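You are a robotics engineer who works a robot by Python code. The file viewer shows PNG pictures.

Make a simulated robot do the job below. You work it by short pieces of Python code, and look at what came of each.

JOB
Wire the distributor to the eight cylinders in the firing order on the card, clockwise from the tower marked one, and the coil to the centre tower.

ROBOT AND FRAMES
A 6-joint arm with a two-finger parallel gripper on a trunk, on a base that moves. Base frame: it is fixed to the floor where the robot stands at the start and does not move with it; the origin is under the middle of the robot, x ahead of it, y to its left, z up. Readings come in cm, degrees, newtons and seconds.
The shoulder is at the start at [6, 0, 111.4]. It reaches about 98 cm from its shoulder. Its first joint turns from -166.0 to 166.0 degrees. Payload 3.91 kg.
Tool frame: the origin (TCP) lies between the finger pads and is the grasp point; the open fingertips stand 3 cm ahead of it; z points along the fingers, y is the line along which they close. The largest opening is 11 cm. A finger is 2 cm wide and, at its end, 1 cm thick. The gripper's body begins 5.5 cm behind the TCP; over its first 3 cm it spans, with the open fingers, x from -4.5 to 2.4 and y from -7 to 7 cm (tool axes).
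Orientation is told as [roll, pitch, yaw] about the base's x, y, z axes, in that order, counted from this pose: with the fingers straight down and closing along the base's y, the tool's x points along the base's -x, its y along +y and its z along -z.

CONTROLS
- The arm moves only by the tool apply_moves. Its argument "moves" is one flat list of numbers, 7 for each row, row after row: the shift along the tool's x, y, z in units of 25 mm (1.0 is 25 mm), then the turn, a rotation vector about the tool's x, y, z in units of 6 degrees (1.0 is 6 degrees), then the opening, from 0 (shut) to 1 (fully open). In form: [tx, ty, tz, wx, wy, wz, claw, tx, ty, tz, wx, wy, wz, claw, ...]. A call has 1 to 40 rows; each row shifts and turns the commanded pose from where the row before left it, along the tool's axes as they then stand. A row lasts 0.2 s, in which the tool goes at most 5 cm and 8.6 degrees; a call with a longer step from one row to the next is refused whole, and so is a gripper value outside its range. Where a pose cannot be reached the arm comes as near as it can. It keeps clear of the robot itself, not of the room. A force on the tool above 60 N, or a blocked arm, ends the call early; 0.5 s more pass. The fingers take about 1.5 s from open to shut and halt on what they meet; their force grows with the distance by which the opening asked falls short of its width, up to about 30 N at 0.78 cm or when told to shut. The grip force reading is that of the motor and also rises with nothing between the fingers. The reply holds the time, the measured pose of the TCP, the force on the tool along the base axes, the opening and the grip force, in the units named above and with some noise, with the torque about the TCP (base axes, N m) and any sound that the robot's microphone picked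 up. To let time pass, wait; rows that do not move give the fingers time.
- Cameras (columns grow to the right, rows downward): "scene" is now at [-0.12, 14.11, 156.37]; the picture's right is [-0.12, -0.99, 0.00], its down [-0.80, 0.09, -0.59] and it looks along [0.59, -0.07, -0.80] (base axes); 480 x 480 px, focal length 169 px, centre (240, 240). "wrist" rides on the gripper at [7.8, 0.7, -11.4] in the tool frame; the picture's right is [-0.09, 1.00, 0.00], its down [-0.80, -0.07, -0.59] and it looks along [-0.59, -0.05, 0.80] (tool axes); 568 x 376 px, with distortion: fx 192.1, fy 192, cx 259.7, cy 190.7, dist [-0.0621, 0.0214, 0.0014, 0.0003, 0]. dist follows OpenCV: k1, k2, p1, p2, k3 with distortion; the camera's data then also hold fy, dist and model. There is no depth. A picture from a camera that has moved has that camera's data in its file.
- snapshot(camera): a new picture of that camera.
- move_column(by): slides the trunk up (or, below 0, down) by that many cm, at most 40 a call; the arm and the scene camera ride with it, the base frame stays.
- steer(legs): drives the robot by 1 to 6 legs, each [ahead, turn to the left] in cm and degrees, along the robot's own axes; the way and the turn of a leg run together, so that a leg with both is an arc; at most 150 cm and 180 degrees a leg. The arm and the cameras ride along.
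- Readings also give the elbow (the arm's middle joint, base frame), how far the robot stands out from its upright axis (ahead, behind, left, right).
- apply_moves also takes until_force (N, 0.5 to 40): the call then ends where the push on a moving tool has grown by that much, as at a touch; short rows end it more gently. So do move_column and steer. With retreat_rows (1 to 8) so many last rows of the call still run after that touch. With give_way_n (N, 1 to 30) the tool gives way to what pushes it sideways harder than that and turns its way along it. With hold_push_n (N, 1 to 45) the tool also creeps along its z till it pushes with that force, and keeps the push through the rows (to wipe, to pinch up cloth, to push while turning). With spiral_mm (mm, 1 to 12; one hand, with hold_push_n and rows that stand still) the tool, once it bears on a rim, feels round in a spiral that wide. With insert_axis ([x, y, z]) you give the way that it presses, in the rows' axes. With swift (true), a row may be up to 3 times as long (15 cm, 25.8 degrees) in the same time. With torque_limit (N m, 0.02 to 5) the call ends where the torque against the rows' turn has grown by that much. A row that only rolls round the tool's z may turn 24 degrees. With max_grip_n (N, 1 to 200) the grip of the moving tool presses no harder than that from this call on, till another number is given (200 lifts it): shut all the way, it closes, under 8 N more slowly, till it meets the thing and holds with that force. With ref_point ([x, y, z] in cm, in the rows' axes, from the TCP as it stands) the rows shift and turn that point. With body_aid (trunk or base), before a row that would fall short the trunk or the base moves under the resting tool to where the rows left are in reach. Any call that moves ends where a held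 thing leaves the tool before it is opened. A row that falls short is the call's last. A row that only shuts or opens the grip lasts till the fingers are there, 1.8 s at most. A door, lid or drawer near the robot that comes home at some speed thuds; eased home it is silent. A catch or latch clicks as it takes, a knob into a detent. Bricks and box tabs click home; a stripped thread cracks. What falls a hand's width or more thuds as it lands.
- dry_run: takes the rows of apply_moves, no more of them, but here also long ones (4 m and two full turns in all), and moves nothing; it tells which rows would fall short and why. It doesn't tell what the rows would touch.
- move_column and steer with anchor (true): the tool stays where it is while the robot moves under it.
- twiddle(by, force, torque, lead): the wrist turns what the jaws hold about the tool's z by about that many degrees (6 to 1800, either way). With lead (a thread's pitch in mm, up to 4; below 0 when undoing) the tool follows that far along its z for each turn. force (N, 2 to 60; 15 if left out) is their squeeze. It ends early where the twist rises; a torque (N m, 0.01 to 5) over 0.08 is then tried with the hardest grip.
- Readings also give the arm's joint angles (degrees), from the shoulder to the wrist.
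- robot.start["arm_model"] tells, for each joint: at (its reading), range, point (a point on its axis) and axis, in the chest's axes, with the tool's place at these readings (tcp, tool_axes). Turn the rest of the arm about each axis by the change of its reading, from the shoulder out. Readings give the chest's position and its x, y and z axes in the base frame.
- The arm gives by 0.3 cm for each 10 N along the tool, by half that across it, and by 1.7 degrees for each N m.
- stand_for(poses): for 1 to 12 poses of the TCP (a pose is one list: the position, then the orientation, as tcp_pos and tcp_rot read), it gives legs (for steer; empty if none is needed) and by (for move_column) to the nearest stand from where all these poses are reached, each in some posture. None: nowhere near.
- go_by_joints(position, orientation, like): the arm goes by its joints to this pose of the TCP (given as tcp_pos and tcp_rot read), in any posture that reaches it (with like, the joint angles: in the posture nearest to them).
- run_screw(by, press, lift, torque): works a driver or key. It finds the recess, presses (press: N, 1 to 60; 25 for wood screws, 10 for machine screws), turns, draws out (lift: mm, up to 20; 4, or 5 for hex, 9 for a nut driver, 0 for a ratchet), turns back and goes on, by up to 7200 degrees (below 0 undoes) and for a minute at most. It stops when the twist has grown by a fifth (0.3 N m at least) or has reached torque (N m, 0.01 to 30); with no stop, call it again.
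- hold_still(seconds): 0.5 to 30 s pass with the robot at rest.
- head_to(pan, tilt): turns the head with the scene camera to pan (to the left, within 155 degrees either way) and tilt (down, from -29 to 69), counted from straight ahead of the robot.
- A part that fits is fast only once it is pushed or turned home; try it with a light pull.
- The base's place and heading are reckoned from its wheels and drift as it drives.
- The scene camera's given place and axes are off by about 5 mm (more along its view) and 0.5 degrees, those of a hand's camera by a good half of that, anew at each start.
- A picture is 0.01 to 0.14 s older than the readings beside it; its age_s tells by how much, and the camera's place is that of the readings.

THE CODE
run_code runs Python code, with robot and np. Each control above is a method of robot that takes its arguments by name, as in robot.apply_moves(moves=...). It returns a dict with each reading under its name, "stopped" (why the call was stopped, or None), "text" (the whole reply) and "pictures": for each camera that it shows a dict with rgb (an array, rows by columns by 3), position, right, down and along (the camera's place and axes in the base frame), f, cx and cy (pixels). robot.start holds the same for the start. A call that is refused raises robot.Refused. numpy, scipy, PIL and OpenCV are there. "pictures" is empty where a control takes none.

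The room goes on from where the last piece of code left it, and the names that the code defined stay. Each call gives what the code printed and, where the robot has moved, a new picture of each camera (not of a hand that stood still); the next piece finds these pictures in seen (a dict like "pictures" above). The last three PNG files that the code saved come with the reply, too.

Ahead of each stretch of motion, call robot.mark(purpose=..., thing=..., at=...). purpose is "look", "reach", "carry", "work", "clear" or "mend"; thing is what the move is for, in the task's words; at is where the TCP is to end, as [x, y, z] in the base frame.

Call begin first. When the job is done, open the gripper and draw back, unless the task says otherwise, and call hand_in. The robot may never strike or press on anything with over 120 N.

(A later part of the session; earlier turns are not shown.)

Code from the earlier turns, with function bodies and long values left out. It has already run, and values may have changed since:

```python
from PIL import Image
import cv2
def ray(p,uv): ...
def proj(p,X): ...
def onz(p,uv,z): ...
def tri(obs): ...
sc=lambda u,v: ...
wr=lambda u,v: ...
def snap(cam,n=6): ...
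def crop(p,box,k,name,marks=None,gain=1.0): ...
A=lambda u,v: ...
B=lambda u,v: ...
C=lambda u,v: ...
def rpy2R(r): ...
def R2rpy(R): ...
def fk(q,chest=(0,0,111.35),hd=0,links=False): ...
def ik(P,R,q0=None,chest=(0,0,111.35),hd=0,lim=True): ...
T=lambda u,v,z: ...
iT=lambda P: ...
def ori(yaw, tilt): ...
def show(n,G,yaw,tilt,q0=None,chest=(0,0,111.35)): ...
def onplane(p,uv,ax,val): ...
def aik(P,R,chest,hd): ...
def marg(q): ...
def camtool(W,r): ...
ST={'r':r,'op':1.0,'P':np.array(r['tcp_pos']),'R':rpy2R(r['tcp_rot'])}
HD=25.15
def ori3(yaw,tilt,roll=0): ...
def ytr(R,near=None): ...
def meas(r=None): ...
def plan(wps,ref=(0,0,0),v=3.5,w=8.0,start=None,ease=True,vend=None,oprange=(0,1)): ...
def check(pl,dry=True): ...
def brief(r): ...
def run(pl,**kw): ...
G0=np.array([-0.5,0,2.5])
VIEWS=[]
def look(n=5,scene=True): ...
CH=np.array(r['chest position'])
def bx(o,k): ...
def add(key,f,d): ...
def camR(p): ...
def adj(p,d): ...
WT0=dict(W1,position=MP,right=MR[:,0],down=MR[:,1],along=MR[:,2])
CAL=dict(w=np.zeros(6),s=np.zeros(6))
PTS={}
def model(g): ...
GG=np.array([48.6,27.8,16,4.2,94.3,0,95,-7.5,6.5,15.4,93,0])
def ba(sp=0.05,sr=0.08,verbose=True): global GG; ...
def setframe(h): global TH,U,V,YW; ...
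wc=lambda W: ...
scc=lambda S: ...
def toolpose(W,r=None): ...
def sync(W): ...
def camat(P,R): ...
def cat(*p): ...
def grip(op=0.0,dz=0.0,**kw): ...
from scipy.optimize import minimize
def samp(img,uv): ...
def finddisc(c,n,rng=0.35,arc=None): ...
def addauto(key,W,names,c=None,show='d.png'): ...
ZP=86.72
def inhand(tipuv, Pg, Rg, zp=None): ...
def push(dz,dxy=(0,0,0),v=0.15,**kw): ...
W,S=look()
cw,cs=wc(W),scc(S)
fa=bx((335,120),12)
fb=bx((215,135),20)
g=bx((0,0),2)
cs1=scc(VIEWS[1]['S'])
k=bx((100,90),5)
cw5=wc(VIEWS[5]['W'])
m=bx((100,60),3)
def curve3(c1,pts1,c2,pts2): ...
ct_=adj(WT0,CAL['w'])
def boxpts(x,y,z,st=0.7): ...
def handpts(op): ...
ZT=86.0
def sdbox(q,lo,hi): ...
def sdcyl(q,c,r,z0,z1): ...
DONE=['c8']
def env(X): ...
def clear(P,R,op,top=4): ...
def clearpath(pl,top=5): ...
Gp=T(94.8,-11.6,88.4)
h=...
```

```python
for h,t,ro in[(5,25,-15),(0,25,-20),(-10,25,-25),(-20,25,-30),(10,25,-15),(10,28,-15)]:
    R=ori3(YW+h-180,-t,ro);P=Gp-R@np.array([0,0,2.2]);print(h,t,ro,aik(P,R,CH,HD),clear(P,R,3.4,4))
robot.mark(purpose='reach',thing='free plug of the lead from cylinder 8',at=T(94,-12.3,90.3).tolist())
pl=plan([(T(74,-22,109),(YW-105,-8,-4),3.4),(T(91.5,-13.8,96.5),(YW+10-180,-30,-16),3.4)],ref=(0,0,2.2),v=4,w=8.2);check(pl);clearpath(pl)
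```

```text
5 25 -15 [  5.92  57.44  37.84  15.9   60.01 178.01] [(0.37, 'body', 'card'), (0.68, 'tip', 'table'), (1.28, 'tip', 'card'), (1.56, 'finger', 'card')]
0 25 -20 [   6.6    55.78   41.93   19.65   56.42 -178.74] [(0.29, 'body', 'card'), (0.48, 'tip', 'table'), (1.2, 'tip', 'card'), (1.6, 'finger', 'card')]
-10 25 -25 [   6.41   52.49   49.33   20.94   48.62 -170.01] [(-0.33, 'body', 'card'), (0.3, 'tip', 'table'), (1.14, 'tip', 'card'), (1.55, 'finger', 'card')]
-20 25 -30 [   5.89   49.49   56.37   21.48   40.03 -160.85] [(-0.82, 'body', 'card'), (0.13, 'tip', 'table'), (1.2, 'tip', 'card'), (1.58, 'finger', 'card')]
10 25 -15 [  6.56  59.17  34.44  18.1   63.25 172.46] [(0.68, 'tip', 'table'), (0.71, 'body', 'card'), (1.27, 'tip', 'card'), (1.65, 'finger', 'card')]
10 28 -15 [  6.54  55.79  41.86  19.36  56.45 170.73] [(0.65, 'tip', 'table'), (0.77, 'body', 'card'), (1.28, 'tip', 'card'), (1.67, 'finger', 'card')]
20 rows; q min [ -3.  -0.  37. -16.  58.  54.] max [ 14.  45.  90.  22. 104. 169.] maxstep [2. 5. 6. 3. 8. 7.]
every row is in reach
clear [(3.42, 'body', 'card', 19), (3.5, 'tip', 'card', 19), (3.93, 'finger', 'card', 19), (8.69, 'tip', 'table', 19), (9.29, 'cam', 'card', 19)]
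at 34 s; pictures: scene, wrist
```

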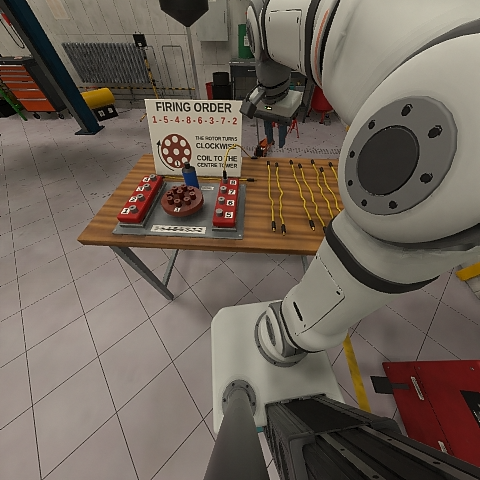

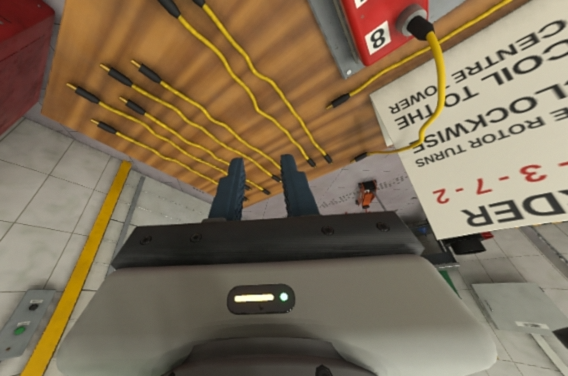

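```python
pl=plan([(T(74,-22,109),(YW-102,-8,-4),3.4),(T(91.5,-13.8,96.5),(YW+15-180,-32,-15),3.4)],ref=(0,0,2.2),v=4,w=8.2);check(pl,False);clearpath(pl)
r=run(pl);W,S=look();sync(W)
crop(W,(170,100,370,240),7,'a.png',gain=1.3)
crop(S,(205,125,285,195),14,'b.png',gain=1.3)
```

```text
20 rows; q min [ -3.  -0.  36. -16.  57.  54.] max [ 14.  45.  90.  24. 105. 163.] maxstep [2. 5. 6. 3. 8. 7.]
clear [(3.45, 'tip', 'card', 19), (3.71, 'body', 'card', 19), (3.96, 'finger', 'card', 19), (8.72, 'tip', 'table', 19), (8.91, 'cam', 'card', 19)]
t 39.0 tcp [91.23  8.86 98.39] uvz [ 90.52 -14.42  98.39] ytr [-150.5  -32.1  -14.9] F [-0.3, 0.3, -0.3] Tq [-0.01, -0.02, -0.02] op 3.33 grip 0.1 stop None
   ["joints allow a turn about the tool's z of: [10.0, -330.0]"]
   err [-0.02  0.15  0.09] [-0.07 -0.15 -0.08] q [8.9, 44.9, 0.0, 51.2, 23.7, 56.6, 162.6]
view 10
at 39 s; pictures: scene, wrist, a.png, b.png
```

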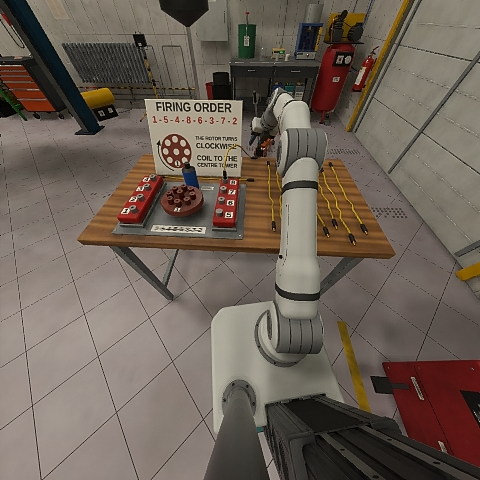

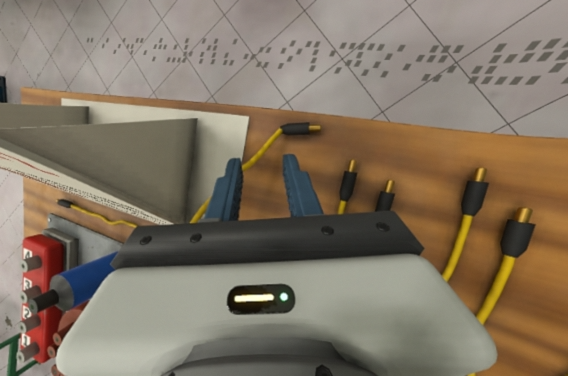

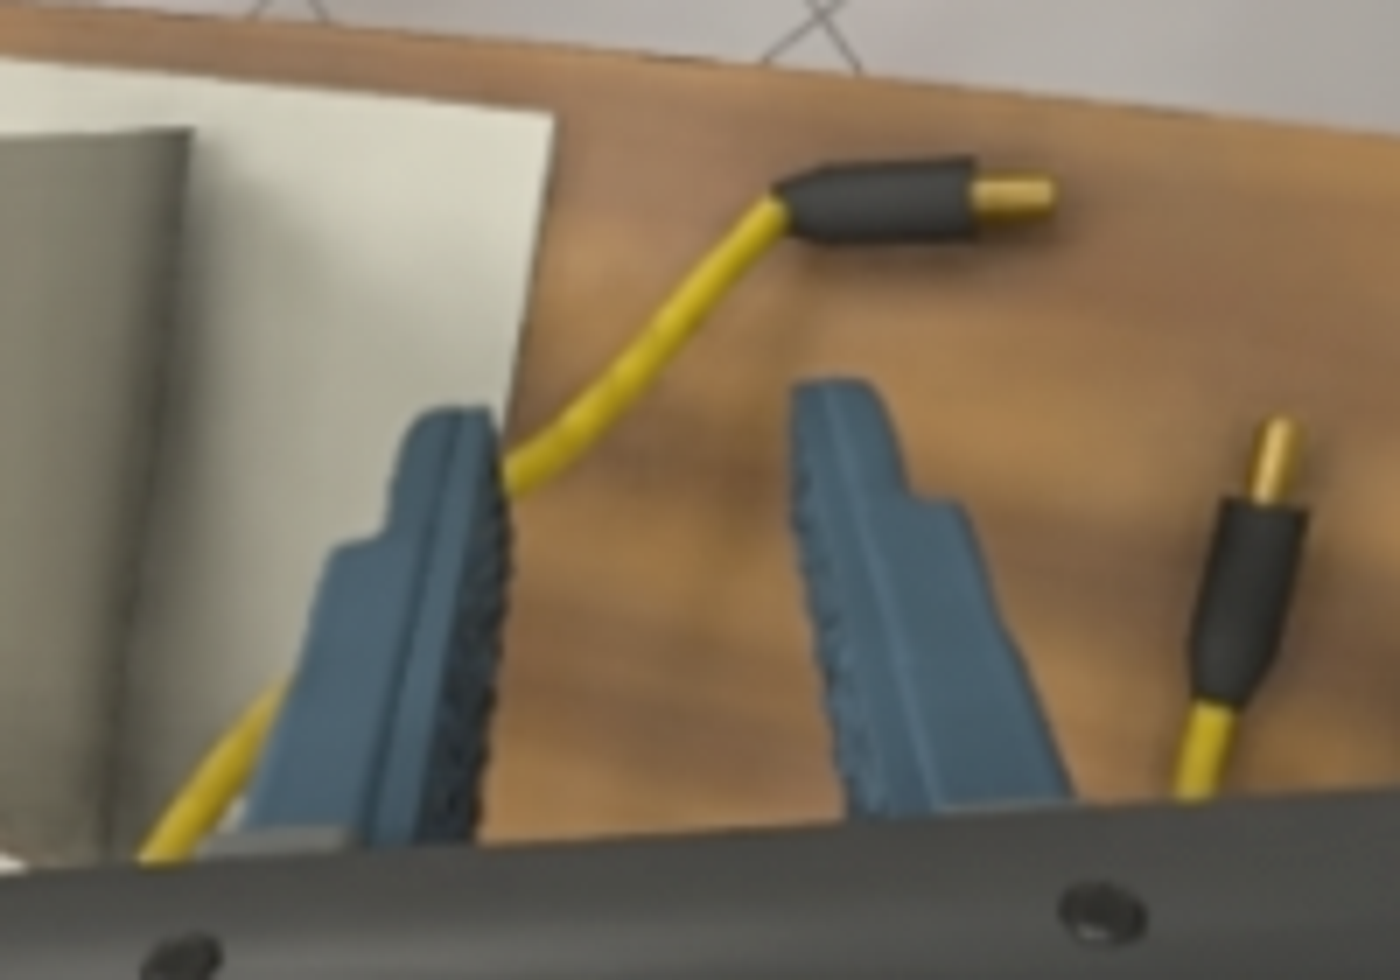

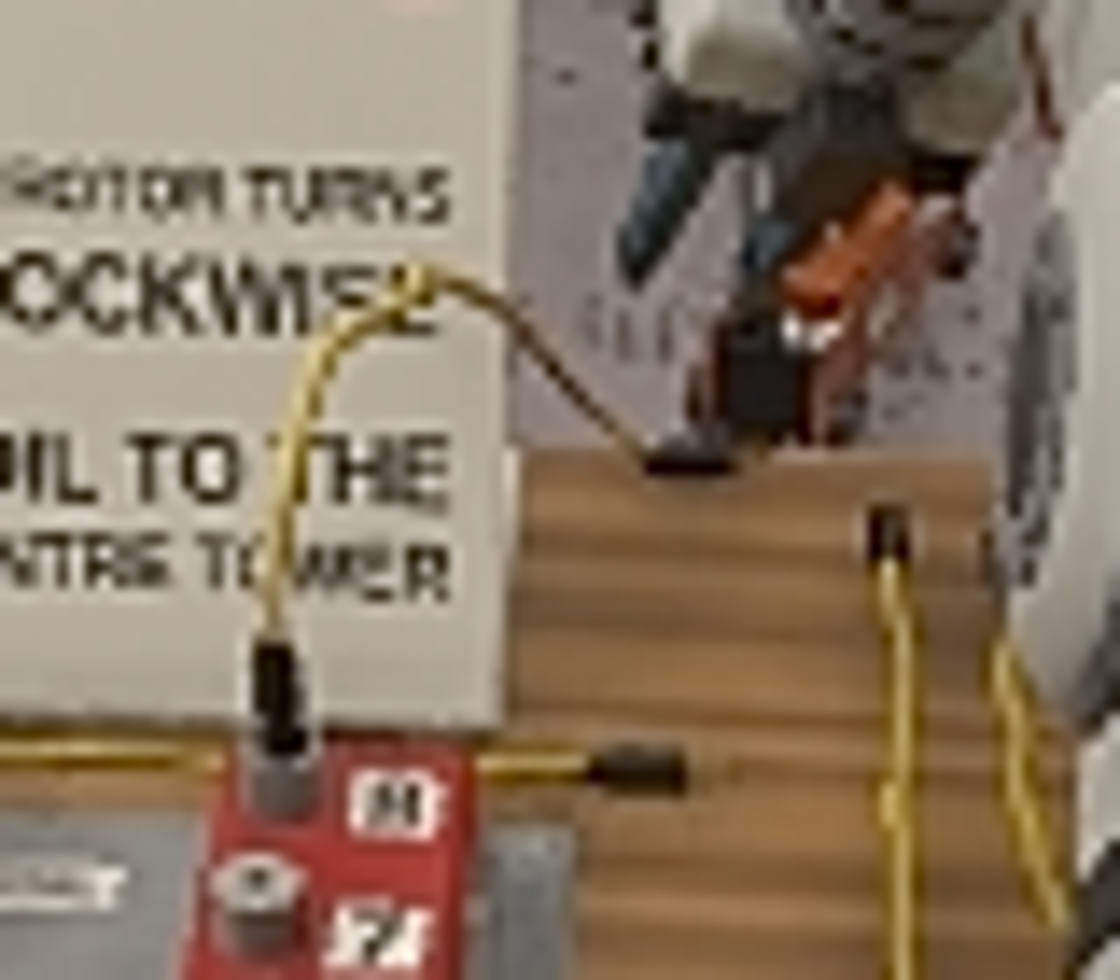

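```python
c10=camat(ST['P'],ST['R']);f=bx((170,100),7)
for n,uv in dict(rear=(782,208),front=(974,197),tip=(1058,191),foot=(553,115)).items(): print(n,iT(onz(c10,f(*uv),ZP)))
tr=[f(*x) for x in[(770,215),(700,287),(630,372),(570,440),(515,475),(275,700),(160,858)]]
print(iT(curve3(c10,tr,cw,[fa(*x) for x in[(385,405),(490,388),(620,390),(760,372),(900,325),(1040,260)]])))
print(iT(curve3(c10,tr,cs,[fb(*x) for x in[(722,462),(700,440),(600,335),(500,235),(400,195)]])))
```

```text
rear [ 96.65 -12.33  86.72]
front [ 97.28 -15.72  86.72]
tip [ 97.57 -17.12  86.72]
foot [97.84 -7.54 86.72]
[[ 96.44 -12.21  87.02]
 [ 94.82 -11.54  88.4 ]
 [ 93.11 -10.99  89.8 ]
 [ 91.82 -10.54  90.86]
 [ 91.14 -10.02  91.67]
 [ 87.55  -8.37  95.15]
 [ 85.48  -7.93  96.77]]
[[ 96.44 -12.22  87.06]
 [ 94.81 -11.56  88.52]
 [ 93.1  -11.04  89.89]
 [ 91.83 -10.58  91.  ]
 [ 91.14 -10.09  91.82]
 [ 87.58  -8.42  95.25]
 [ 85.48  -7.92  96.78]]
at 39 s; pictures: none, as the robot has not moved
```

```python
RP=(0,0,2.2)
robot.mark(purpose='reach',thing='lead just behind its free plug, to draw it clear of the card',at=T(93.6,-12.2,90.4).tolist())
pl=plan([(T(93.9,-12.0,91.3),(YW+15-180,-33,-15),3.0),(T(94.6,-11.55,88.6),(YW+15-180,-33,-15),3.0)],ref=RP,v=2.5);check(pl,False);clearpath(pl)
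r=run(pl,until_force=6);W,S=look(scene=False);sync(W)
crop(W,(170,100,370,240),7,'a.png',gain=1.3)
```

```text
6 rows; q min [  7.  46.  49.  24.  50. 161.] max [  9.  53.  51.  25.  56. 163.] maxstep [0. 2. 1. 0. 2. 0.]
clear [(0.86, 'tip', 'table', 5), (1.05, 'body', 'card', 5), (1.39, 'tip', 'card', 5), (1.91, 'finger', 'card', 5), (3.0, 'finger', 'table', 5)]
t 43.0 tcp [93.57 11.7  90.48] uvz [ 93.5  -12.26  90.48] ytr [-150.1  -33.1  -15.1] F [0.3, 0.3, -0.4] Tq [0.01, 0.0, 0.02] op 3.06 grip 0.1 stop None
   ["joints allow a turn about the tool's z of: [10.0, -330.0]"]
   err [-0.08  0.04  0.1 ] [ 0.17 -0.    0.24] q [7.4, 52.3, 0.0, 49.7, 25.6, 49.8, 160.7]
view 11
at 43 s; pictures: scene, wrist, a.png
```

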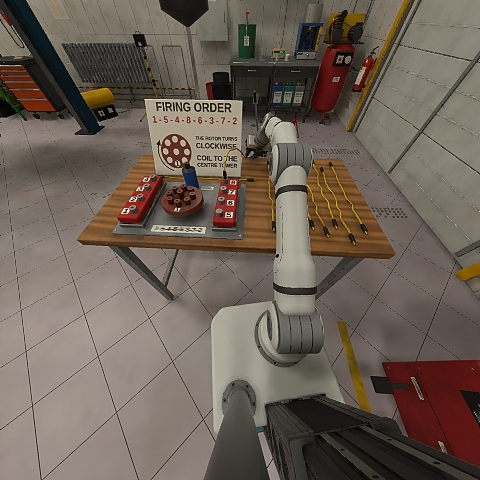

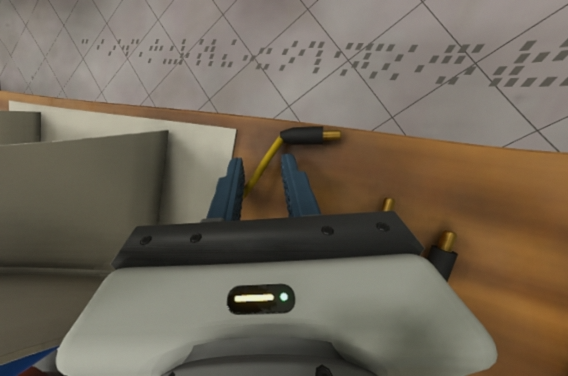

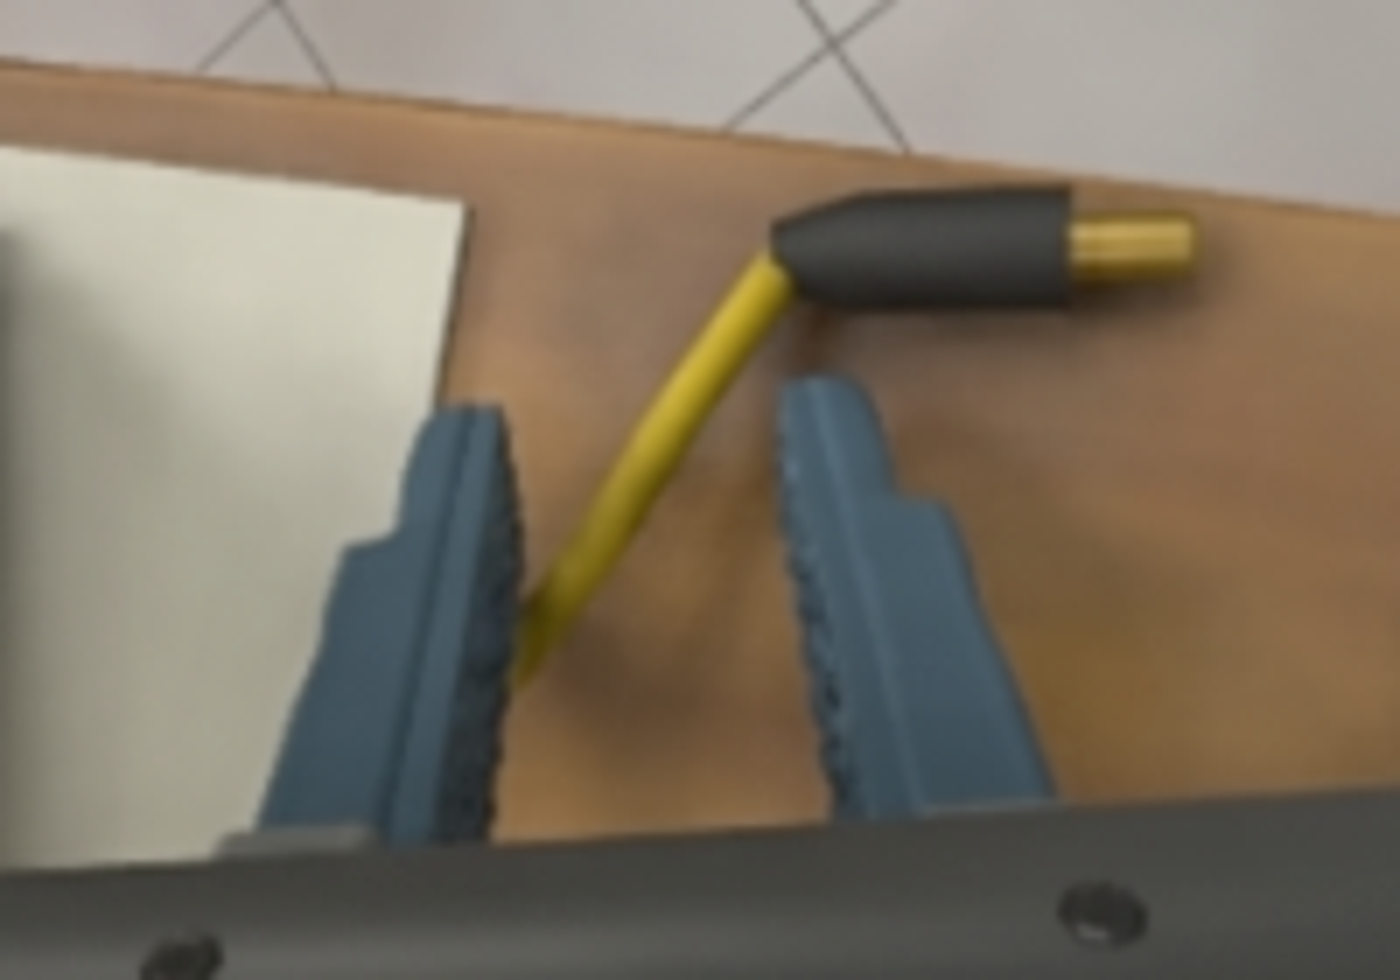

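```python
def yel(img):
    a=img.astype(float);return (a[...,1]-a[...,2])/(a[...,0]+a[...,1]+a[...,2]+20)
def width(W,p,q,n=7):
    p,q=np.array(p),np.array(q);t=(q-p)/np.linalg.norm(q-p);nn=np.array([t[1],-t[0]]);o=np.arange(-9,9.01,.1);out=[]
    for a in np.linspace(0,1,n):
        pr=samp(W['rgb'],p+a*(q-p)+o[:,None]*nn);y=(pr[:,1]-pr[:,2])/(pr.sum(1)+20);mid=np.median(y[75:105])
        l=np.where(y[:90]<(mid+np.median(y[:20]))/2)[0];r_=np.where(y[90:]<(mid+np.median(y[-20:]))/2)[0]
        out.append((r_[0]+90-l[-1])*.1 if len(l) and len(r_) else np.nan)
    return np.array(out)
f=bx((170,100),7)
print(width(W,f(755,300),f(570,590)))
print('ref',width(VIEWS[10]['W'],f(750,235),f(600,405)))
c11=camat(ST['P'],ST['R']);Pn,Rn=ST['P'],ST['R']
print('ref depth',[(T(*x)-c10['position'])@c10['along'] for x in[(95.9,-11.95,87.5),(92.5,-10.8,90.3)]])
rear=onz(c11,f(785,255),ZP);print('rear',iT(rear),Rn.T@(rear-Pn),(rear-c11['position'])@c11['along'],'front',iT(onz(c11,f(1070,248),ZP)))
for uv in[(650,460),(545,620)]:
  o,d=ray(c11,f(*uv))
  for dep in(15.5,16,16.5,17,17.5):
    X=o+d*dep/(d@c11['along']);print(uv,dep,iT(X),Rn.T@(X-Pn),np.linalg.norm(X-rear).round(1))
S=snap('scene');crop(S,(205,125,285,195),14,'b.png',gain=1.3)
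```

```text
[7.9 7.7 7.6 7.8 7.5 7.3 7.3]
ref [5.9 5.5 5.8 6.  6.  6.2 6.4]
ref depth [np.float64(24.02283279465873), np.float64(22.1856103916264)]
rear [ 97.73 -12.05  86.72] [1.61 1.9  5.14] 16.95007403576905 front [ 98.3  -15.47  86.72]
(650, 460) 15.5 [ 94.88 -11.44  88.84] [0.37 0.05 2.3 ] 3.6
(650, 460) 16 [ 94.88 -11.29  88.35] [0.12 0.04 2.75] 3.4
(650, 460) 16.5 [ 94.88 -11.14  87.87] [-0.12  0.02  3.19] 3.2
(650, 460) 17 [ 94.87 -11.    87.39] [-0.37  0.01  3.63] 3.1
(650, 460) 17.5 [ 94.87 -10.85  86.91] [-0.61 -0.    4.07] 3.1
(545, 620) 15.5 [ 92.86 -10.71  89.34] [-1.02 -1.28  1.21] 5.7
(545, 620) 16 [ 92.79 -10.53  88.88] [-1.31 -1.34  1.61] 5.6
(545, 620) 16.5 [ 92.72 -10.36  88.41] [-1.59 -1.39  2.02] 5.6
(545, 620) 17 [ 92.66 -10.19  87.95] [-1.88 -1.45  2.43] 5.5
(545, 620) 17.5 [ 92.59 -10.02  87.48] [-2.17 -1.5   2.83] 5.6
at 43 s; pictures: b.png
```

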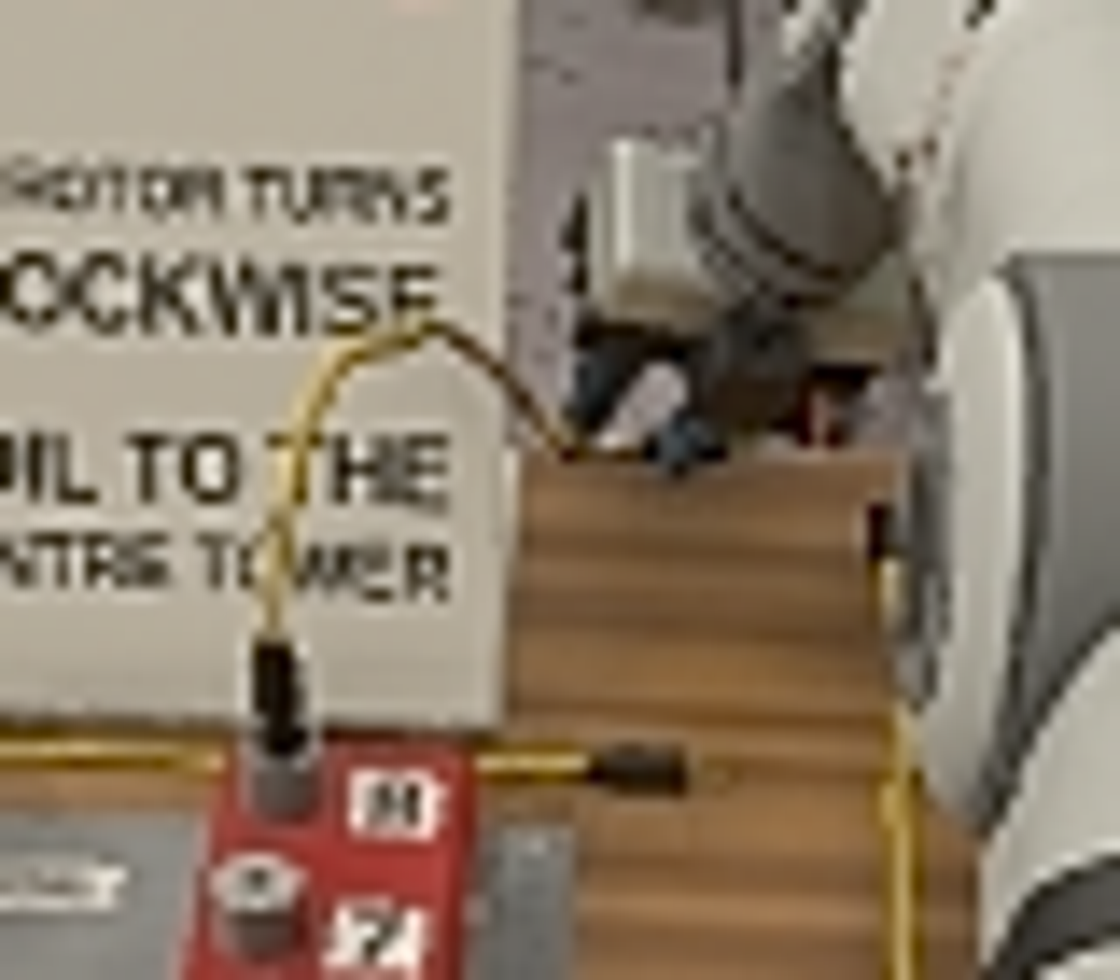

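```python
S=snap('scene',16);cs=scc(S);g=bx((205,125),14)
X,e=tri([(c11,f(540,630)),(cs,g(572,455))]);print(iT(X),e,Rn.T@(X-Pn))
tips=np.array([Pn+Rn@np.array(x) for x in[(-1,-1.53,2.85),(1,-1.53,2.85),(-1,1.53,2.85),(1,1.53,2.85)]]);print(iT(tips))
crop(S,(235,145,265,165),40,'b.png',gain=1.6,marks=proj(cs,np.r_[tips,[rear]]))
crop(W,(215,130,315,225),12,'a.png',gain=1.8)
```

```text
[ 92.71 -10.    88.9 ] [0.47, 0.47] [-1.32 -1.86  1.75]
[[ 93.58  -9.89  88.09]
 [ 95.27  -9.72  89.14]
 [ 94.36 -12.74  87.29]
 [ 96.05 -12.57  88.34]]
at 43 s; pictures: b.png, a.png
```

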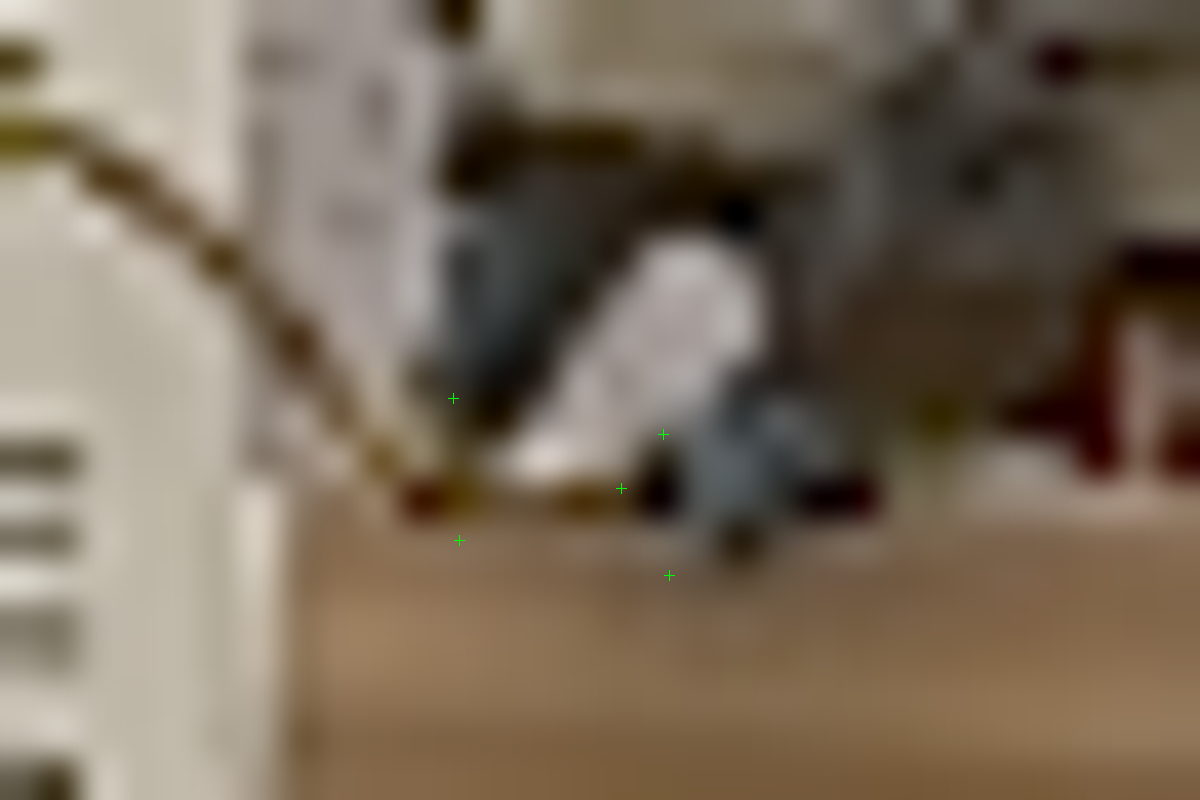

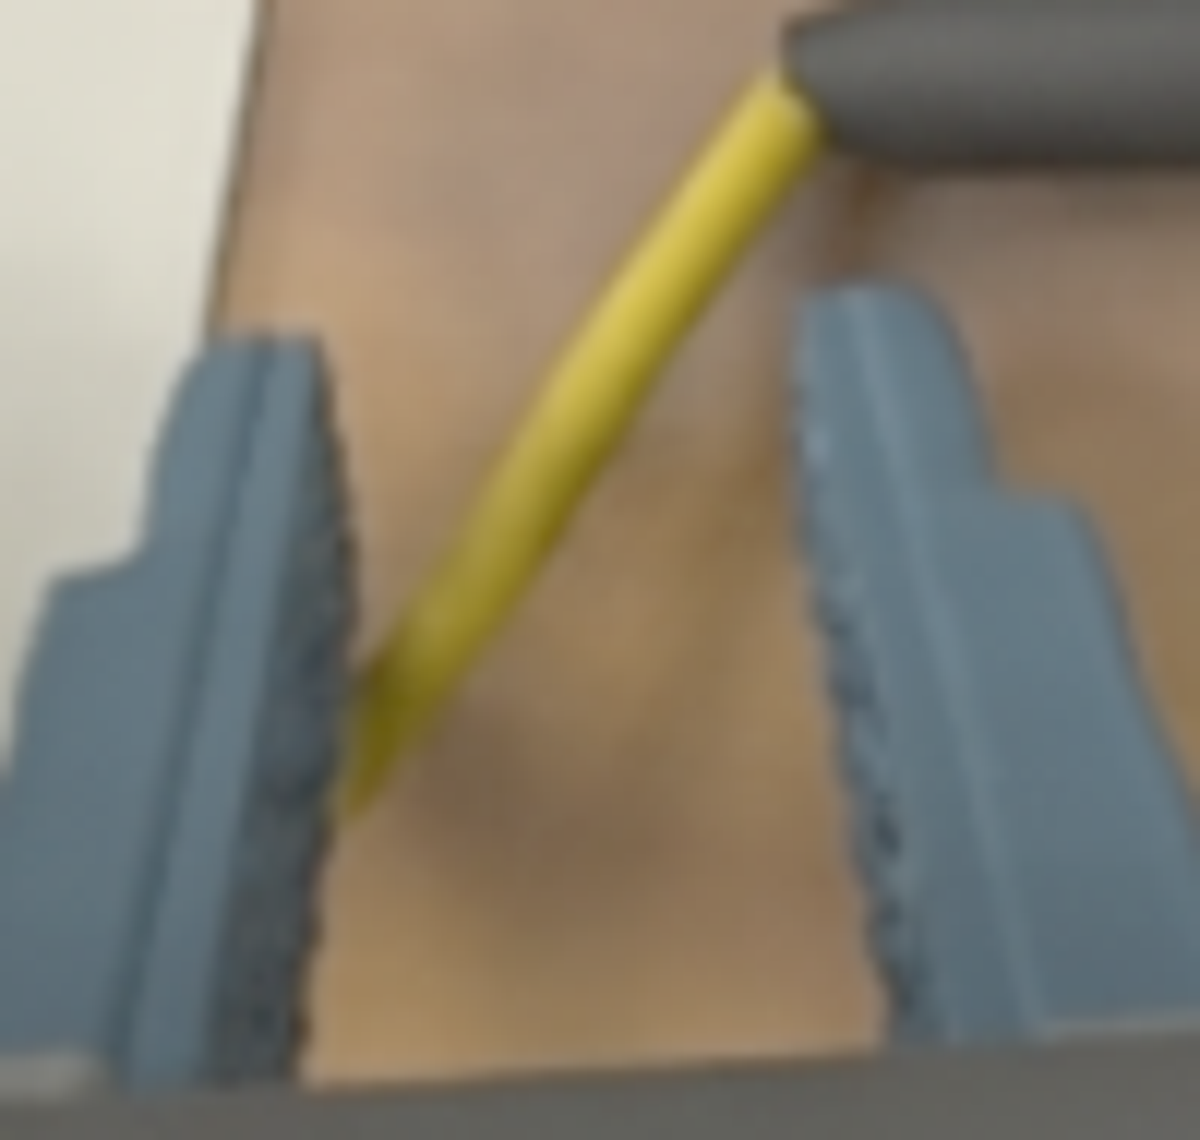

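```python
R=ST['R'];a=ytr(R,ST['yaw'])
rows=np.array([[0.02,0,0.16,0,0,0,2.6/11],[0.02,0,0.16,0,0,0,2.2/11],[0,0,0,0,0,0,0.35/11]])
r=run(dict(rows=rows,ps=[(ST['P']+R@np.array([.1,0,.8]),R)]*3,yaw=ST['yaw']))
W,S=look(scene=False);sync(W)
crop(W,(170,100,370,240),7,'a.png',gain=1.3)
```

```text
t 44.6 tcp [94.07 11.99 89.66] uvz [ 94.05 -12.11  89.66] ytr [-150.4  -33.   -15.2] F [-0.2, -0.4, 0.0] Tq [0.0, 0.0, -0.04] op 0.6 grip 7.1 stop None
   ["joints allow a turn about the tool's z of: [10.0, -330.0]"]
   err [ 0.15 -0.12 -0.27] [ 0.    0.08 -0.29] q [7.1, 53.7, 0.0, 48.3, 25.2, 49.7, 161.5]
view 12
at 45 s; pictures: scene, wrist, a.png
```

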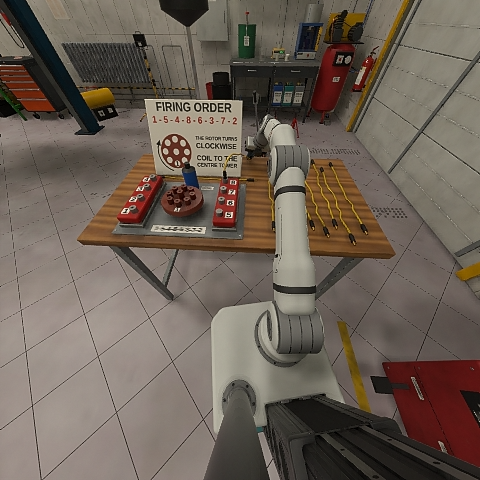

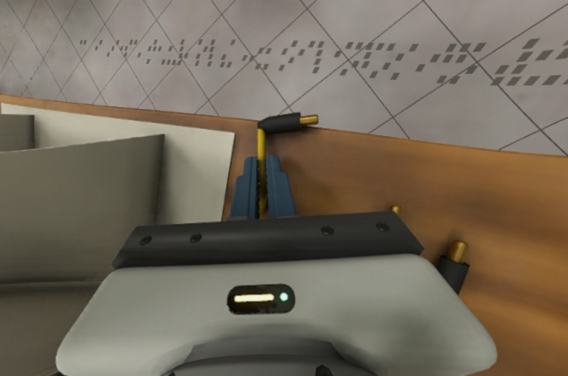

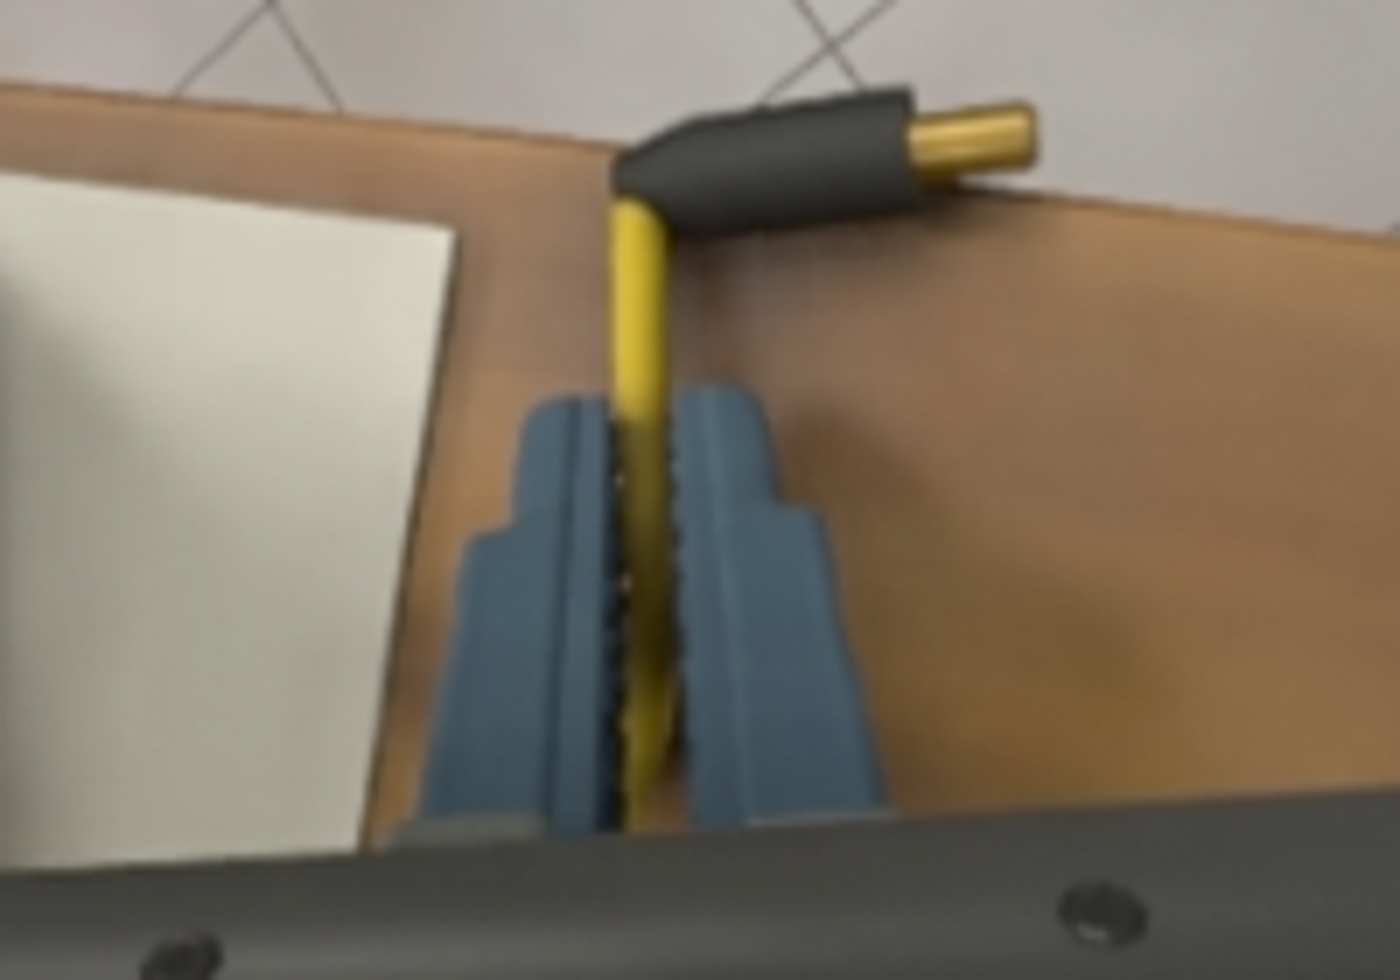

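```python
robot.mark(purpose='mend',thing='draw the free plug clear of the card',at=T(84.5,-16.8,89.2).tolist())
print(iT(ST['P']+ST['R']@np.array(RP)))
pl=plan([(T(91.5,-14.3,87.8),(YW+15-180,-39,-7)),(T(86,-16.3,87.6),(YW+15-180,-45,0))],ref=RP,v=1.8,w=4);check(pl,False);clearpath(pl)
r=run(pl);W,S=look();sync(W)
crop(W,(170,80,370,230),7,'a.png',gain=1.3)
crop(S,(205,125,285,195),14,'b.png',gain=1.3)
```

```text
[ 95.05 -11.24  87.87]
8 rows; q min [  7.  33.  52.  25.  14. 136.] max [  8.  52.  91.  36.  46. 160.] maxstep [0. 4. 8. 3. 7. 5.]
clear [(0.37, 'tip', 'table', 0), (1.16, 'body', 'card', 0), (2.38, 'finger', 'table', 7), (2.47, 'tip', 'card', 0), (2.93, 'finger', 'card', 0)]
t 46.7 tcp [86.04  5.07 89.16] uvz [ 84.54 -16.78  89.16] ytr [-150.1  -45.     0.1] F [-0.3, 0.3, 0.3] Tq [-0.01, 0.03, -0.04] op 0.6 grip 7.7 stop None
   ["joints allow a turn about the tool's z of: [40.0, -310.0]"]
   err [ 0.06 -0.07  0.  ] [-0.12 -0.07  0.26] q [7.5, 32.6, 0.0, 91.4, 36.6, 14.3, 135.6]
view 13
at 47 s; pictures: scene, wrist, a.png, b.png
```

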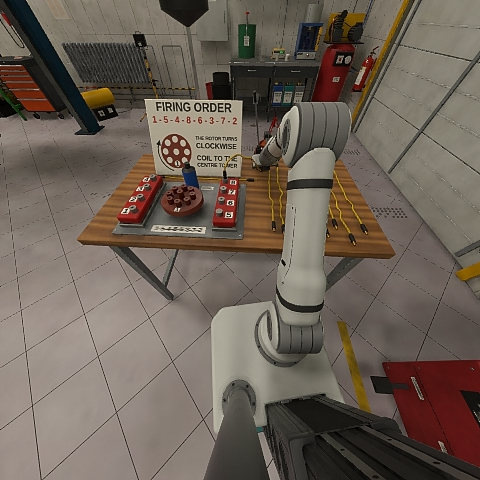

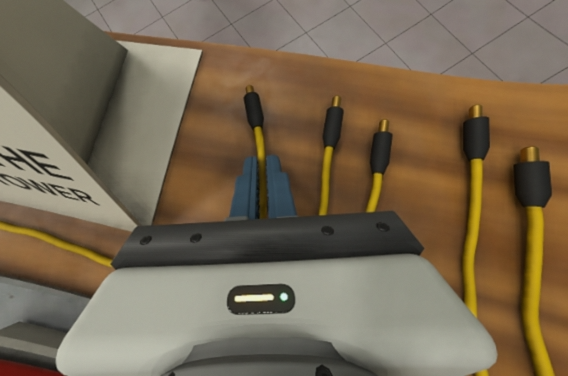

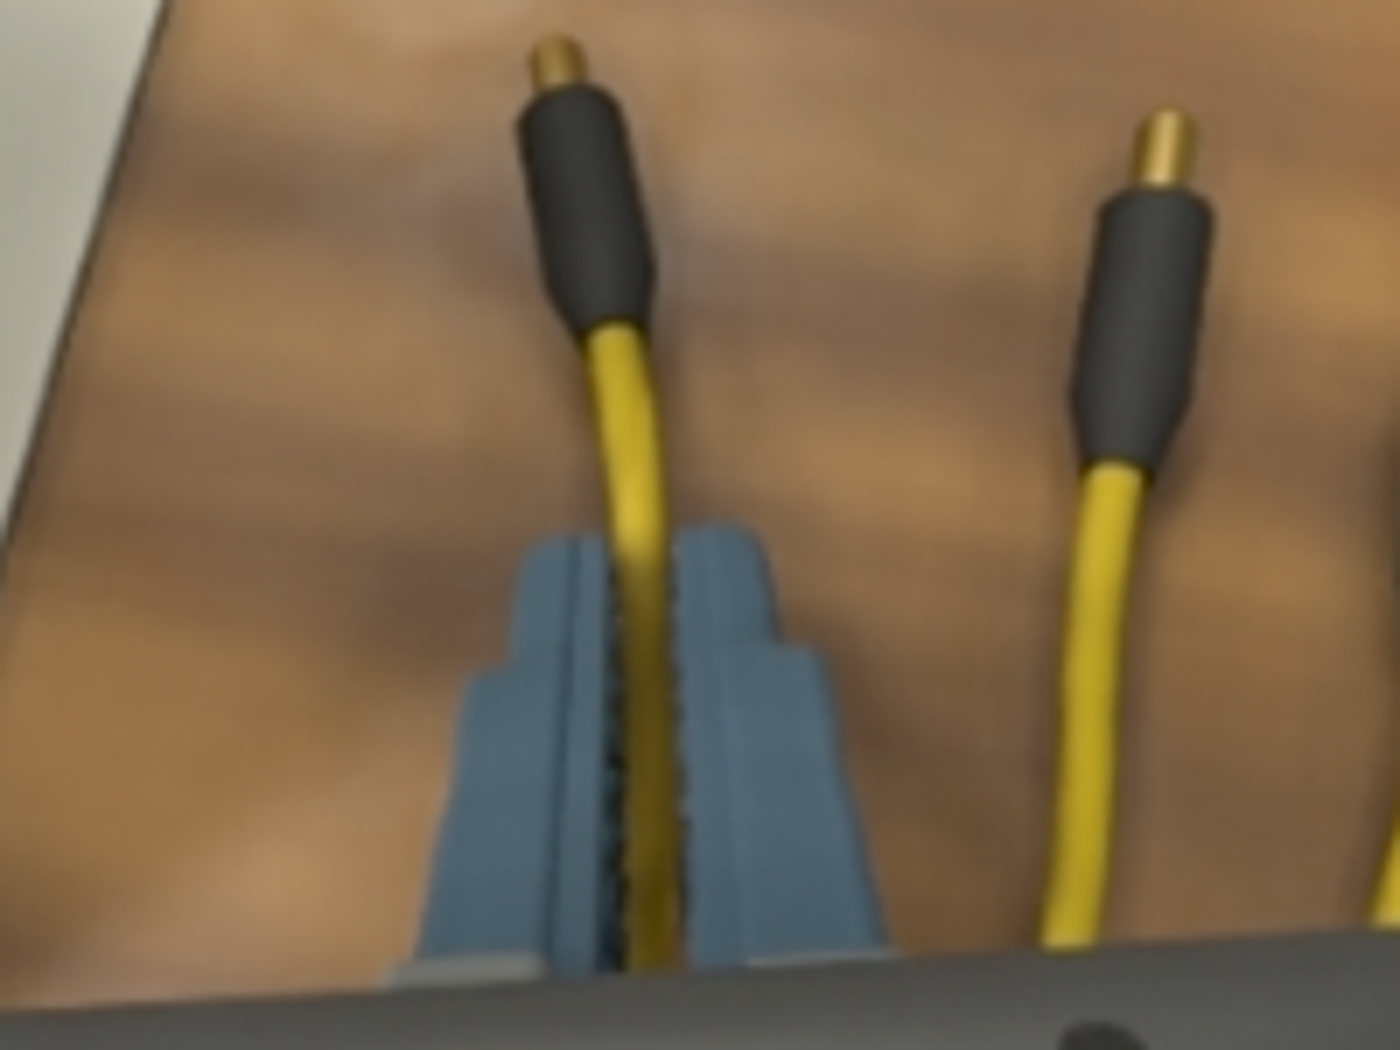

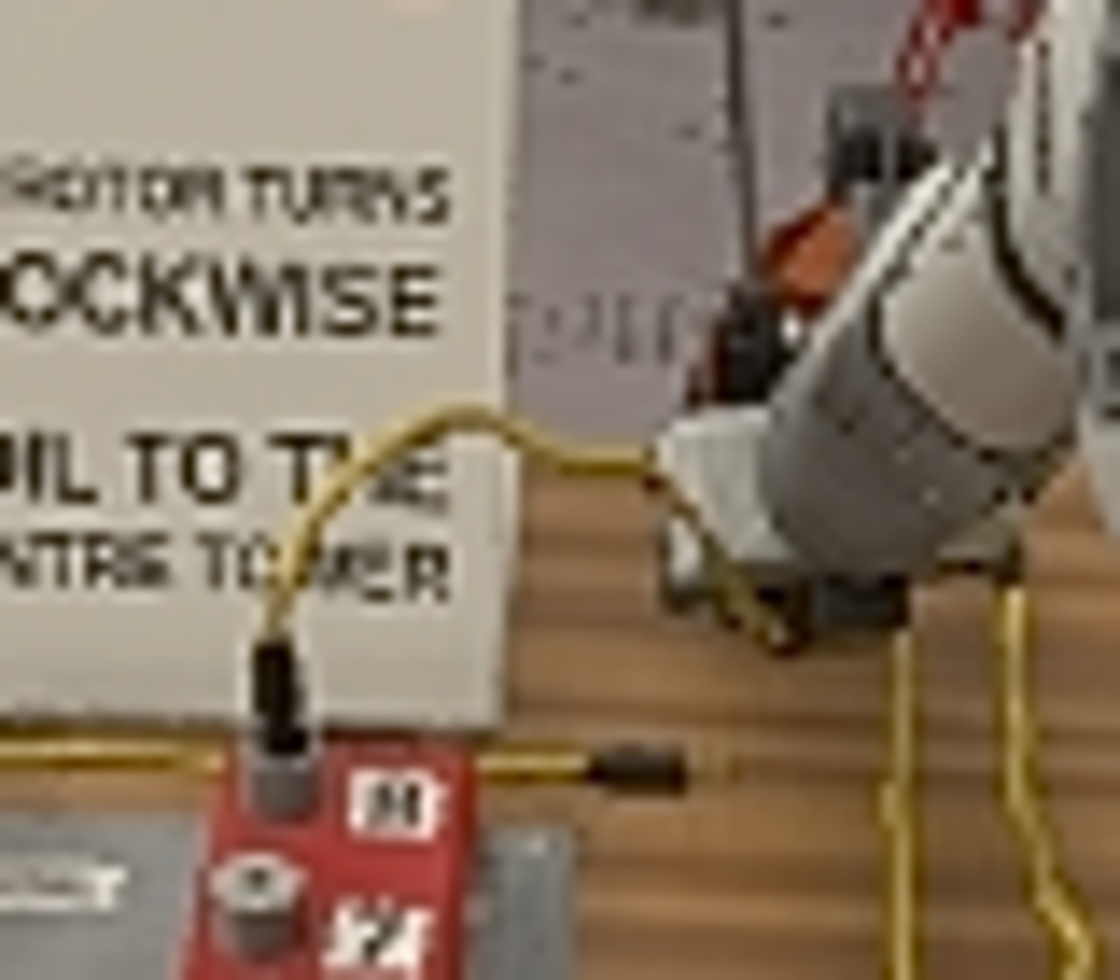

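```python
def circ(C,d,rad,n=20):
    e1=np.cross(d,[0,0,1.]) if abs(d[2])<.9 else np.cross(d,[1.,0,0]);e1/=np.linalg.norm(e1);e2=np.cross(d,e1);a=np.linspace(0,2*np.pi,n,endpoint=False)
    return C+rad*(np.outer(np.cos(a),e1)+np.outer(np.sin(a),e2))
BR,BL1,BL2,BR2,PR,PL=0.69,2.55,3.5,0.42,0.35,1.5
def hull(uv): return cv2.convexHull(np.asarray(uv,np.float32))[:,0].astype(float)
def outline(c,F,d):
    # F: centre of the boot's front face, d: pin direction
    b=hull(proj(c,np.r_[circ(F,d,BR),circ(F-BL1*d,d,BR),circ(F-BL2*d,d,BR2)]))
    p=hull(proj(c,np.r_[circ(F,d,PR),circ(F+(PL-.15)*d,d,PR),circ(F+PL*d,d,PR-.15)]))
    return b,p
def edgepts(h,n=70):
    q=np.r_[h,h[:1]];L=np.r_[0,np.cumsum(np.linalg.norm(np.diff(q,axis=0),axis=1))];t=np.linspace(0,L[-1],n,endpoint=False)
    at=lambda t:np.stack([np.interp(t%L[-1],L,q[:,i]) for i in(0,1)],1)
    P=at(t);tg=at(t+.3)-at(t-.3);nn=np.stack([tg[:,1],-tg[:,0]],1);nn/=np.linalg.norm(nn,axis=1)[:,None]+1e-9
    nn*=np.sign(((P-h.mean(0))*nn).sum(1))[:,None];return P,nn
def bootscore(c,img,F,d,e=0.8):
    P,nn=edgepts(outline(c,F,d)[0]);o=samp(img,P+e*nn)[:,0];i=samp(img,P-e*nn)[:,0]
    return np.clip(np.log((o+8)/(i+8)),-.1,.8).mean()
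def dirv(h,p=0): h,p=np.radians([h,p]);return np.array([np.cos(h)*np.cos(p),np.sin(h)*np.cos(p),-np.sin(p)])
def drawplug(c,W,F,d,name,k=10,half=38,marks=None,gain=1.5):
    from PIL import ImageDraw
    m=proj(c,F-d);box=(int(m[0])-half,int(m[1])-half,int(m[0])+half,int(m[1])+half);crop(W,box,k,name,gain=gain,marks=marks)
    im=Image.open(name);dr=ImageDraw.Draw(im)
    for h in outline(c,F,d):
        q=(np.r_[h,h[:1]]-box[:2])*k;dr.line([tuple(x) for x in q],fill=(0,255,255))
    im.save(name)
def fitflat(c,W,F,h,name='d.png',rng=0.5,z=None):
    z=ZP if z is None else z;img=W['rgb']
    fn=lambda x,e=.8:-bootscore(c,img,np.array([x[0],x[1],z])+1.6*dirv(x[2]*20),dirv(x[2]*20),e)
    Cn=F-1.6*dirv(h);gr=np.arange(-rng,rng+.01,.25)
    st=min((fn([Cn[0]+a,Cn[1]+b,(h+dh)/20],1.6),Cn[0]+a,Cn[1]+b,(h+dh)/20) for a in gr for b in gr for dh in((-8,0,8) if rng<1 else(-24,-12,0,12,24)))[1:]
    for e in(1.4,.8):
        o=minimize(fn,st,args=(e,),method='Nelder-Mead',options=dict(initial_simplex=np.array(st)+np.r_[np.zeros((1,3)),np.eye(3)*.1],xatol=.005,fatol=1e-4));st=o.x
    h=st[2]*20;d=dirv(h);F=np.array([st[0],st[1],z])+1.6*d
    print('plug front',iT(F),'heading from u %.1f'%(h-YW),'score %.2f'%-o.fun)
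    if name: drawplug(c,W,F,d,name)
    return F,h
c=camat(ST['P'],ST['R']);f=bx((170,80),7)
a_,b_=onz(c,f(615,335),ZP),onz(c,f(556,36),ZP);h=np.degrees(np.arctan2(*(b_-a_)[1::-1]))
F,h=fitflat(c,W,a_+3.5*dirv(h),h,'b.png')
r=grip(2.8);W,S=look(scene=False);sync(W)
F,h=fitflat(camat(ST['P'],ST['R']),W,F,h,'d.png',rng=1.5)
crop(W,(170,60,370,230),6,'a.png',gain=1.3)
```

```text
plug front [ 92.98 -13.8   86.72] heading from u 22.9 score 0.62
t 47.5 tcp [86.06  5.09 89.15] uvz [ 84.56 -16.77  89.15] ytr [-150.3  -45.1    0.2] F [0.9, 0.3, 0.0] Tq [-0.03, 0.01, 0.02] op 2.81 grip 0.1 stop None
   ['mean force: [0.29, 0.19, 0.08]', "joints allow a turn about the tool's z of: [40.0, -310.0]"]
   err [ 0.04  0.03 -0.05] [-0.03 -0.11 -0.1 ] q [7.5, 32.6, 0.0, 91.4, 36.6, 14.2, 135.6]
view 14
plug front [ 93.43 -14.68  86.72] heading from u 28.1 score 0.66
at 48 s; pictures: scene, wrist, b.png, d.png, a.png
```

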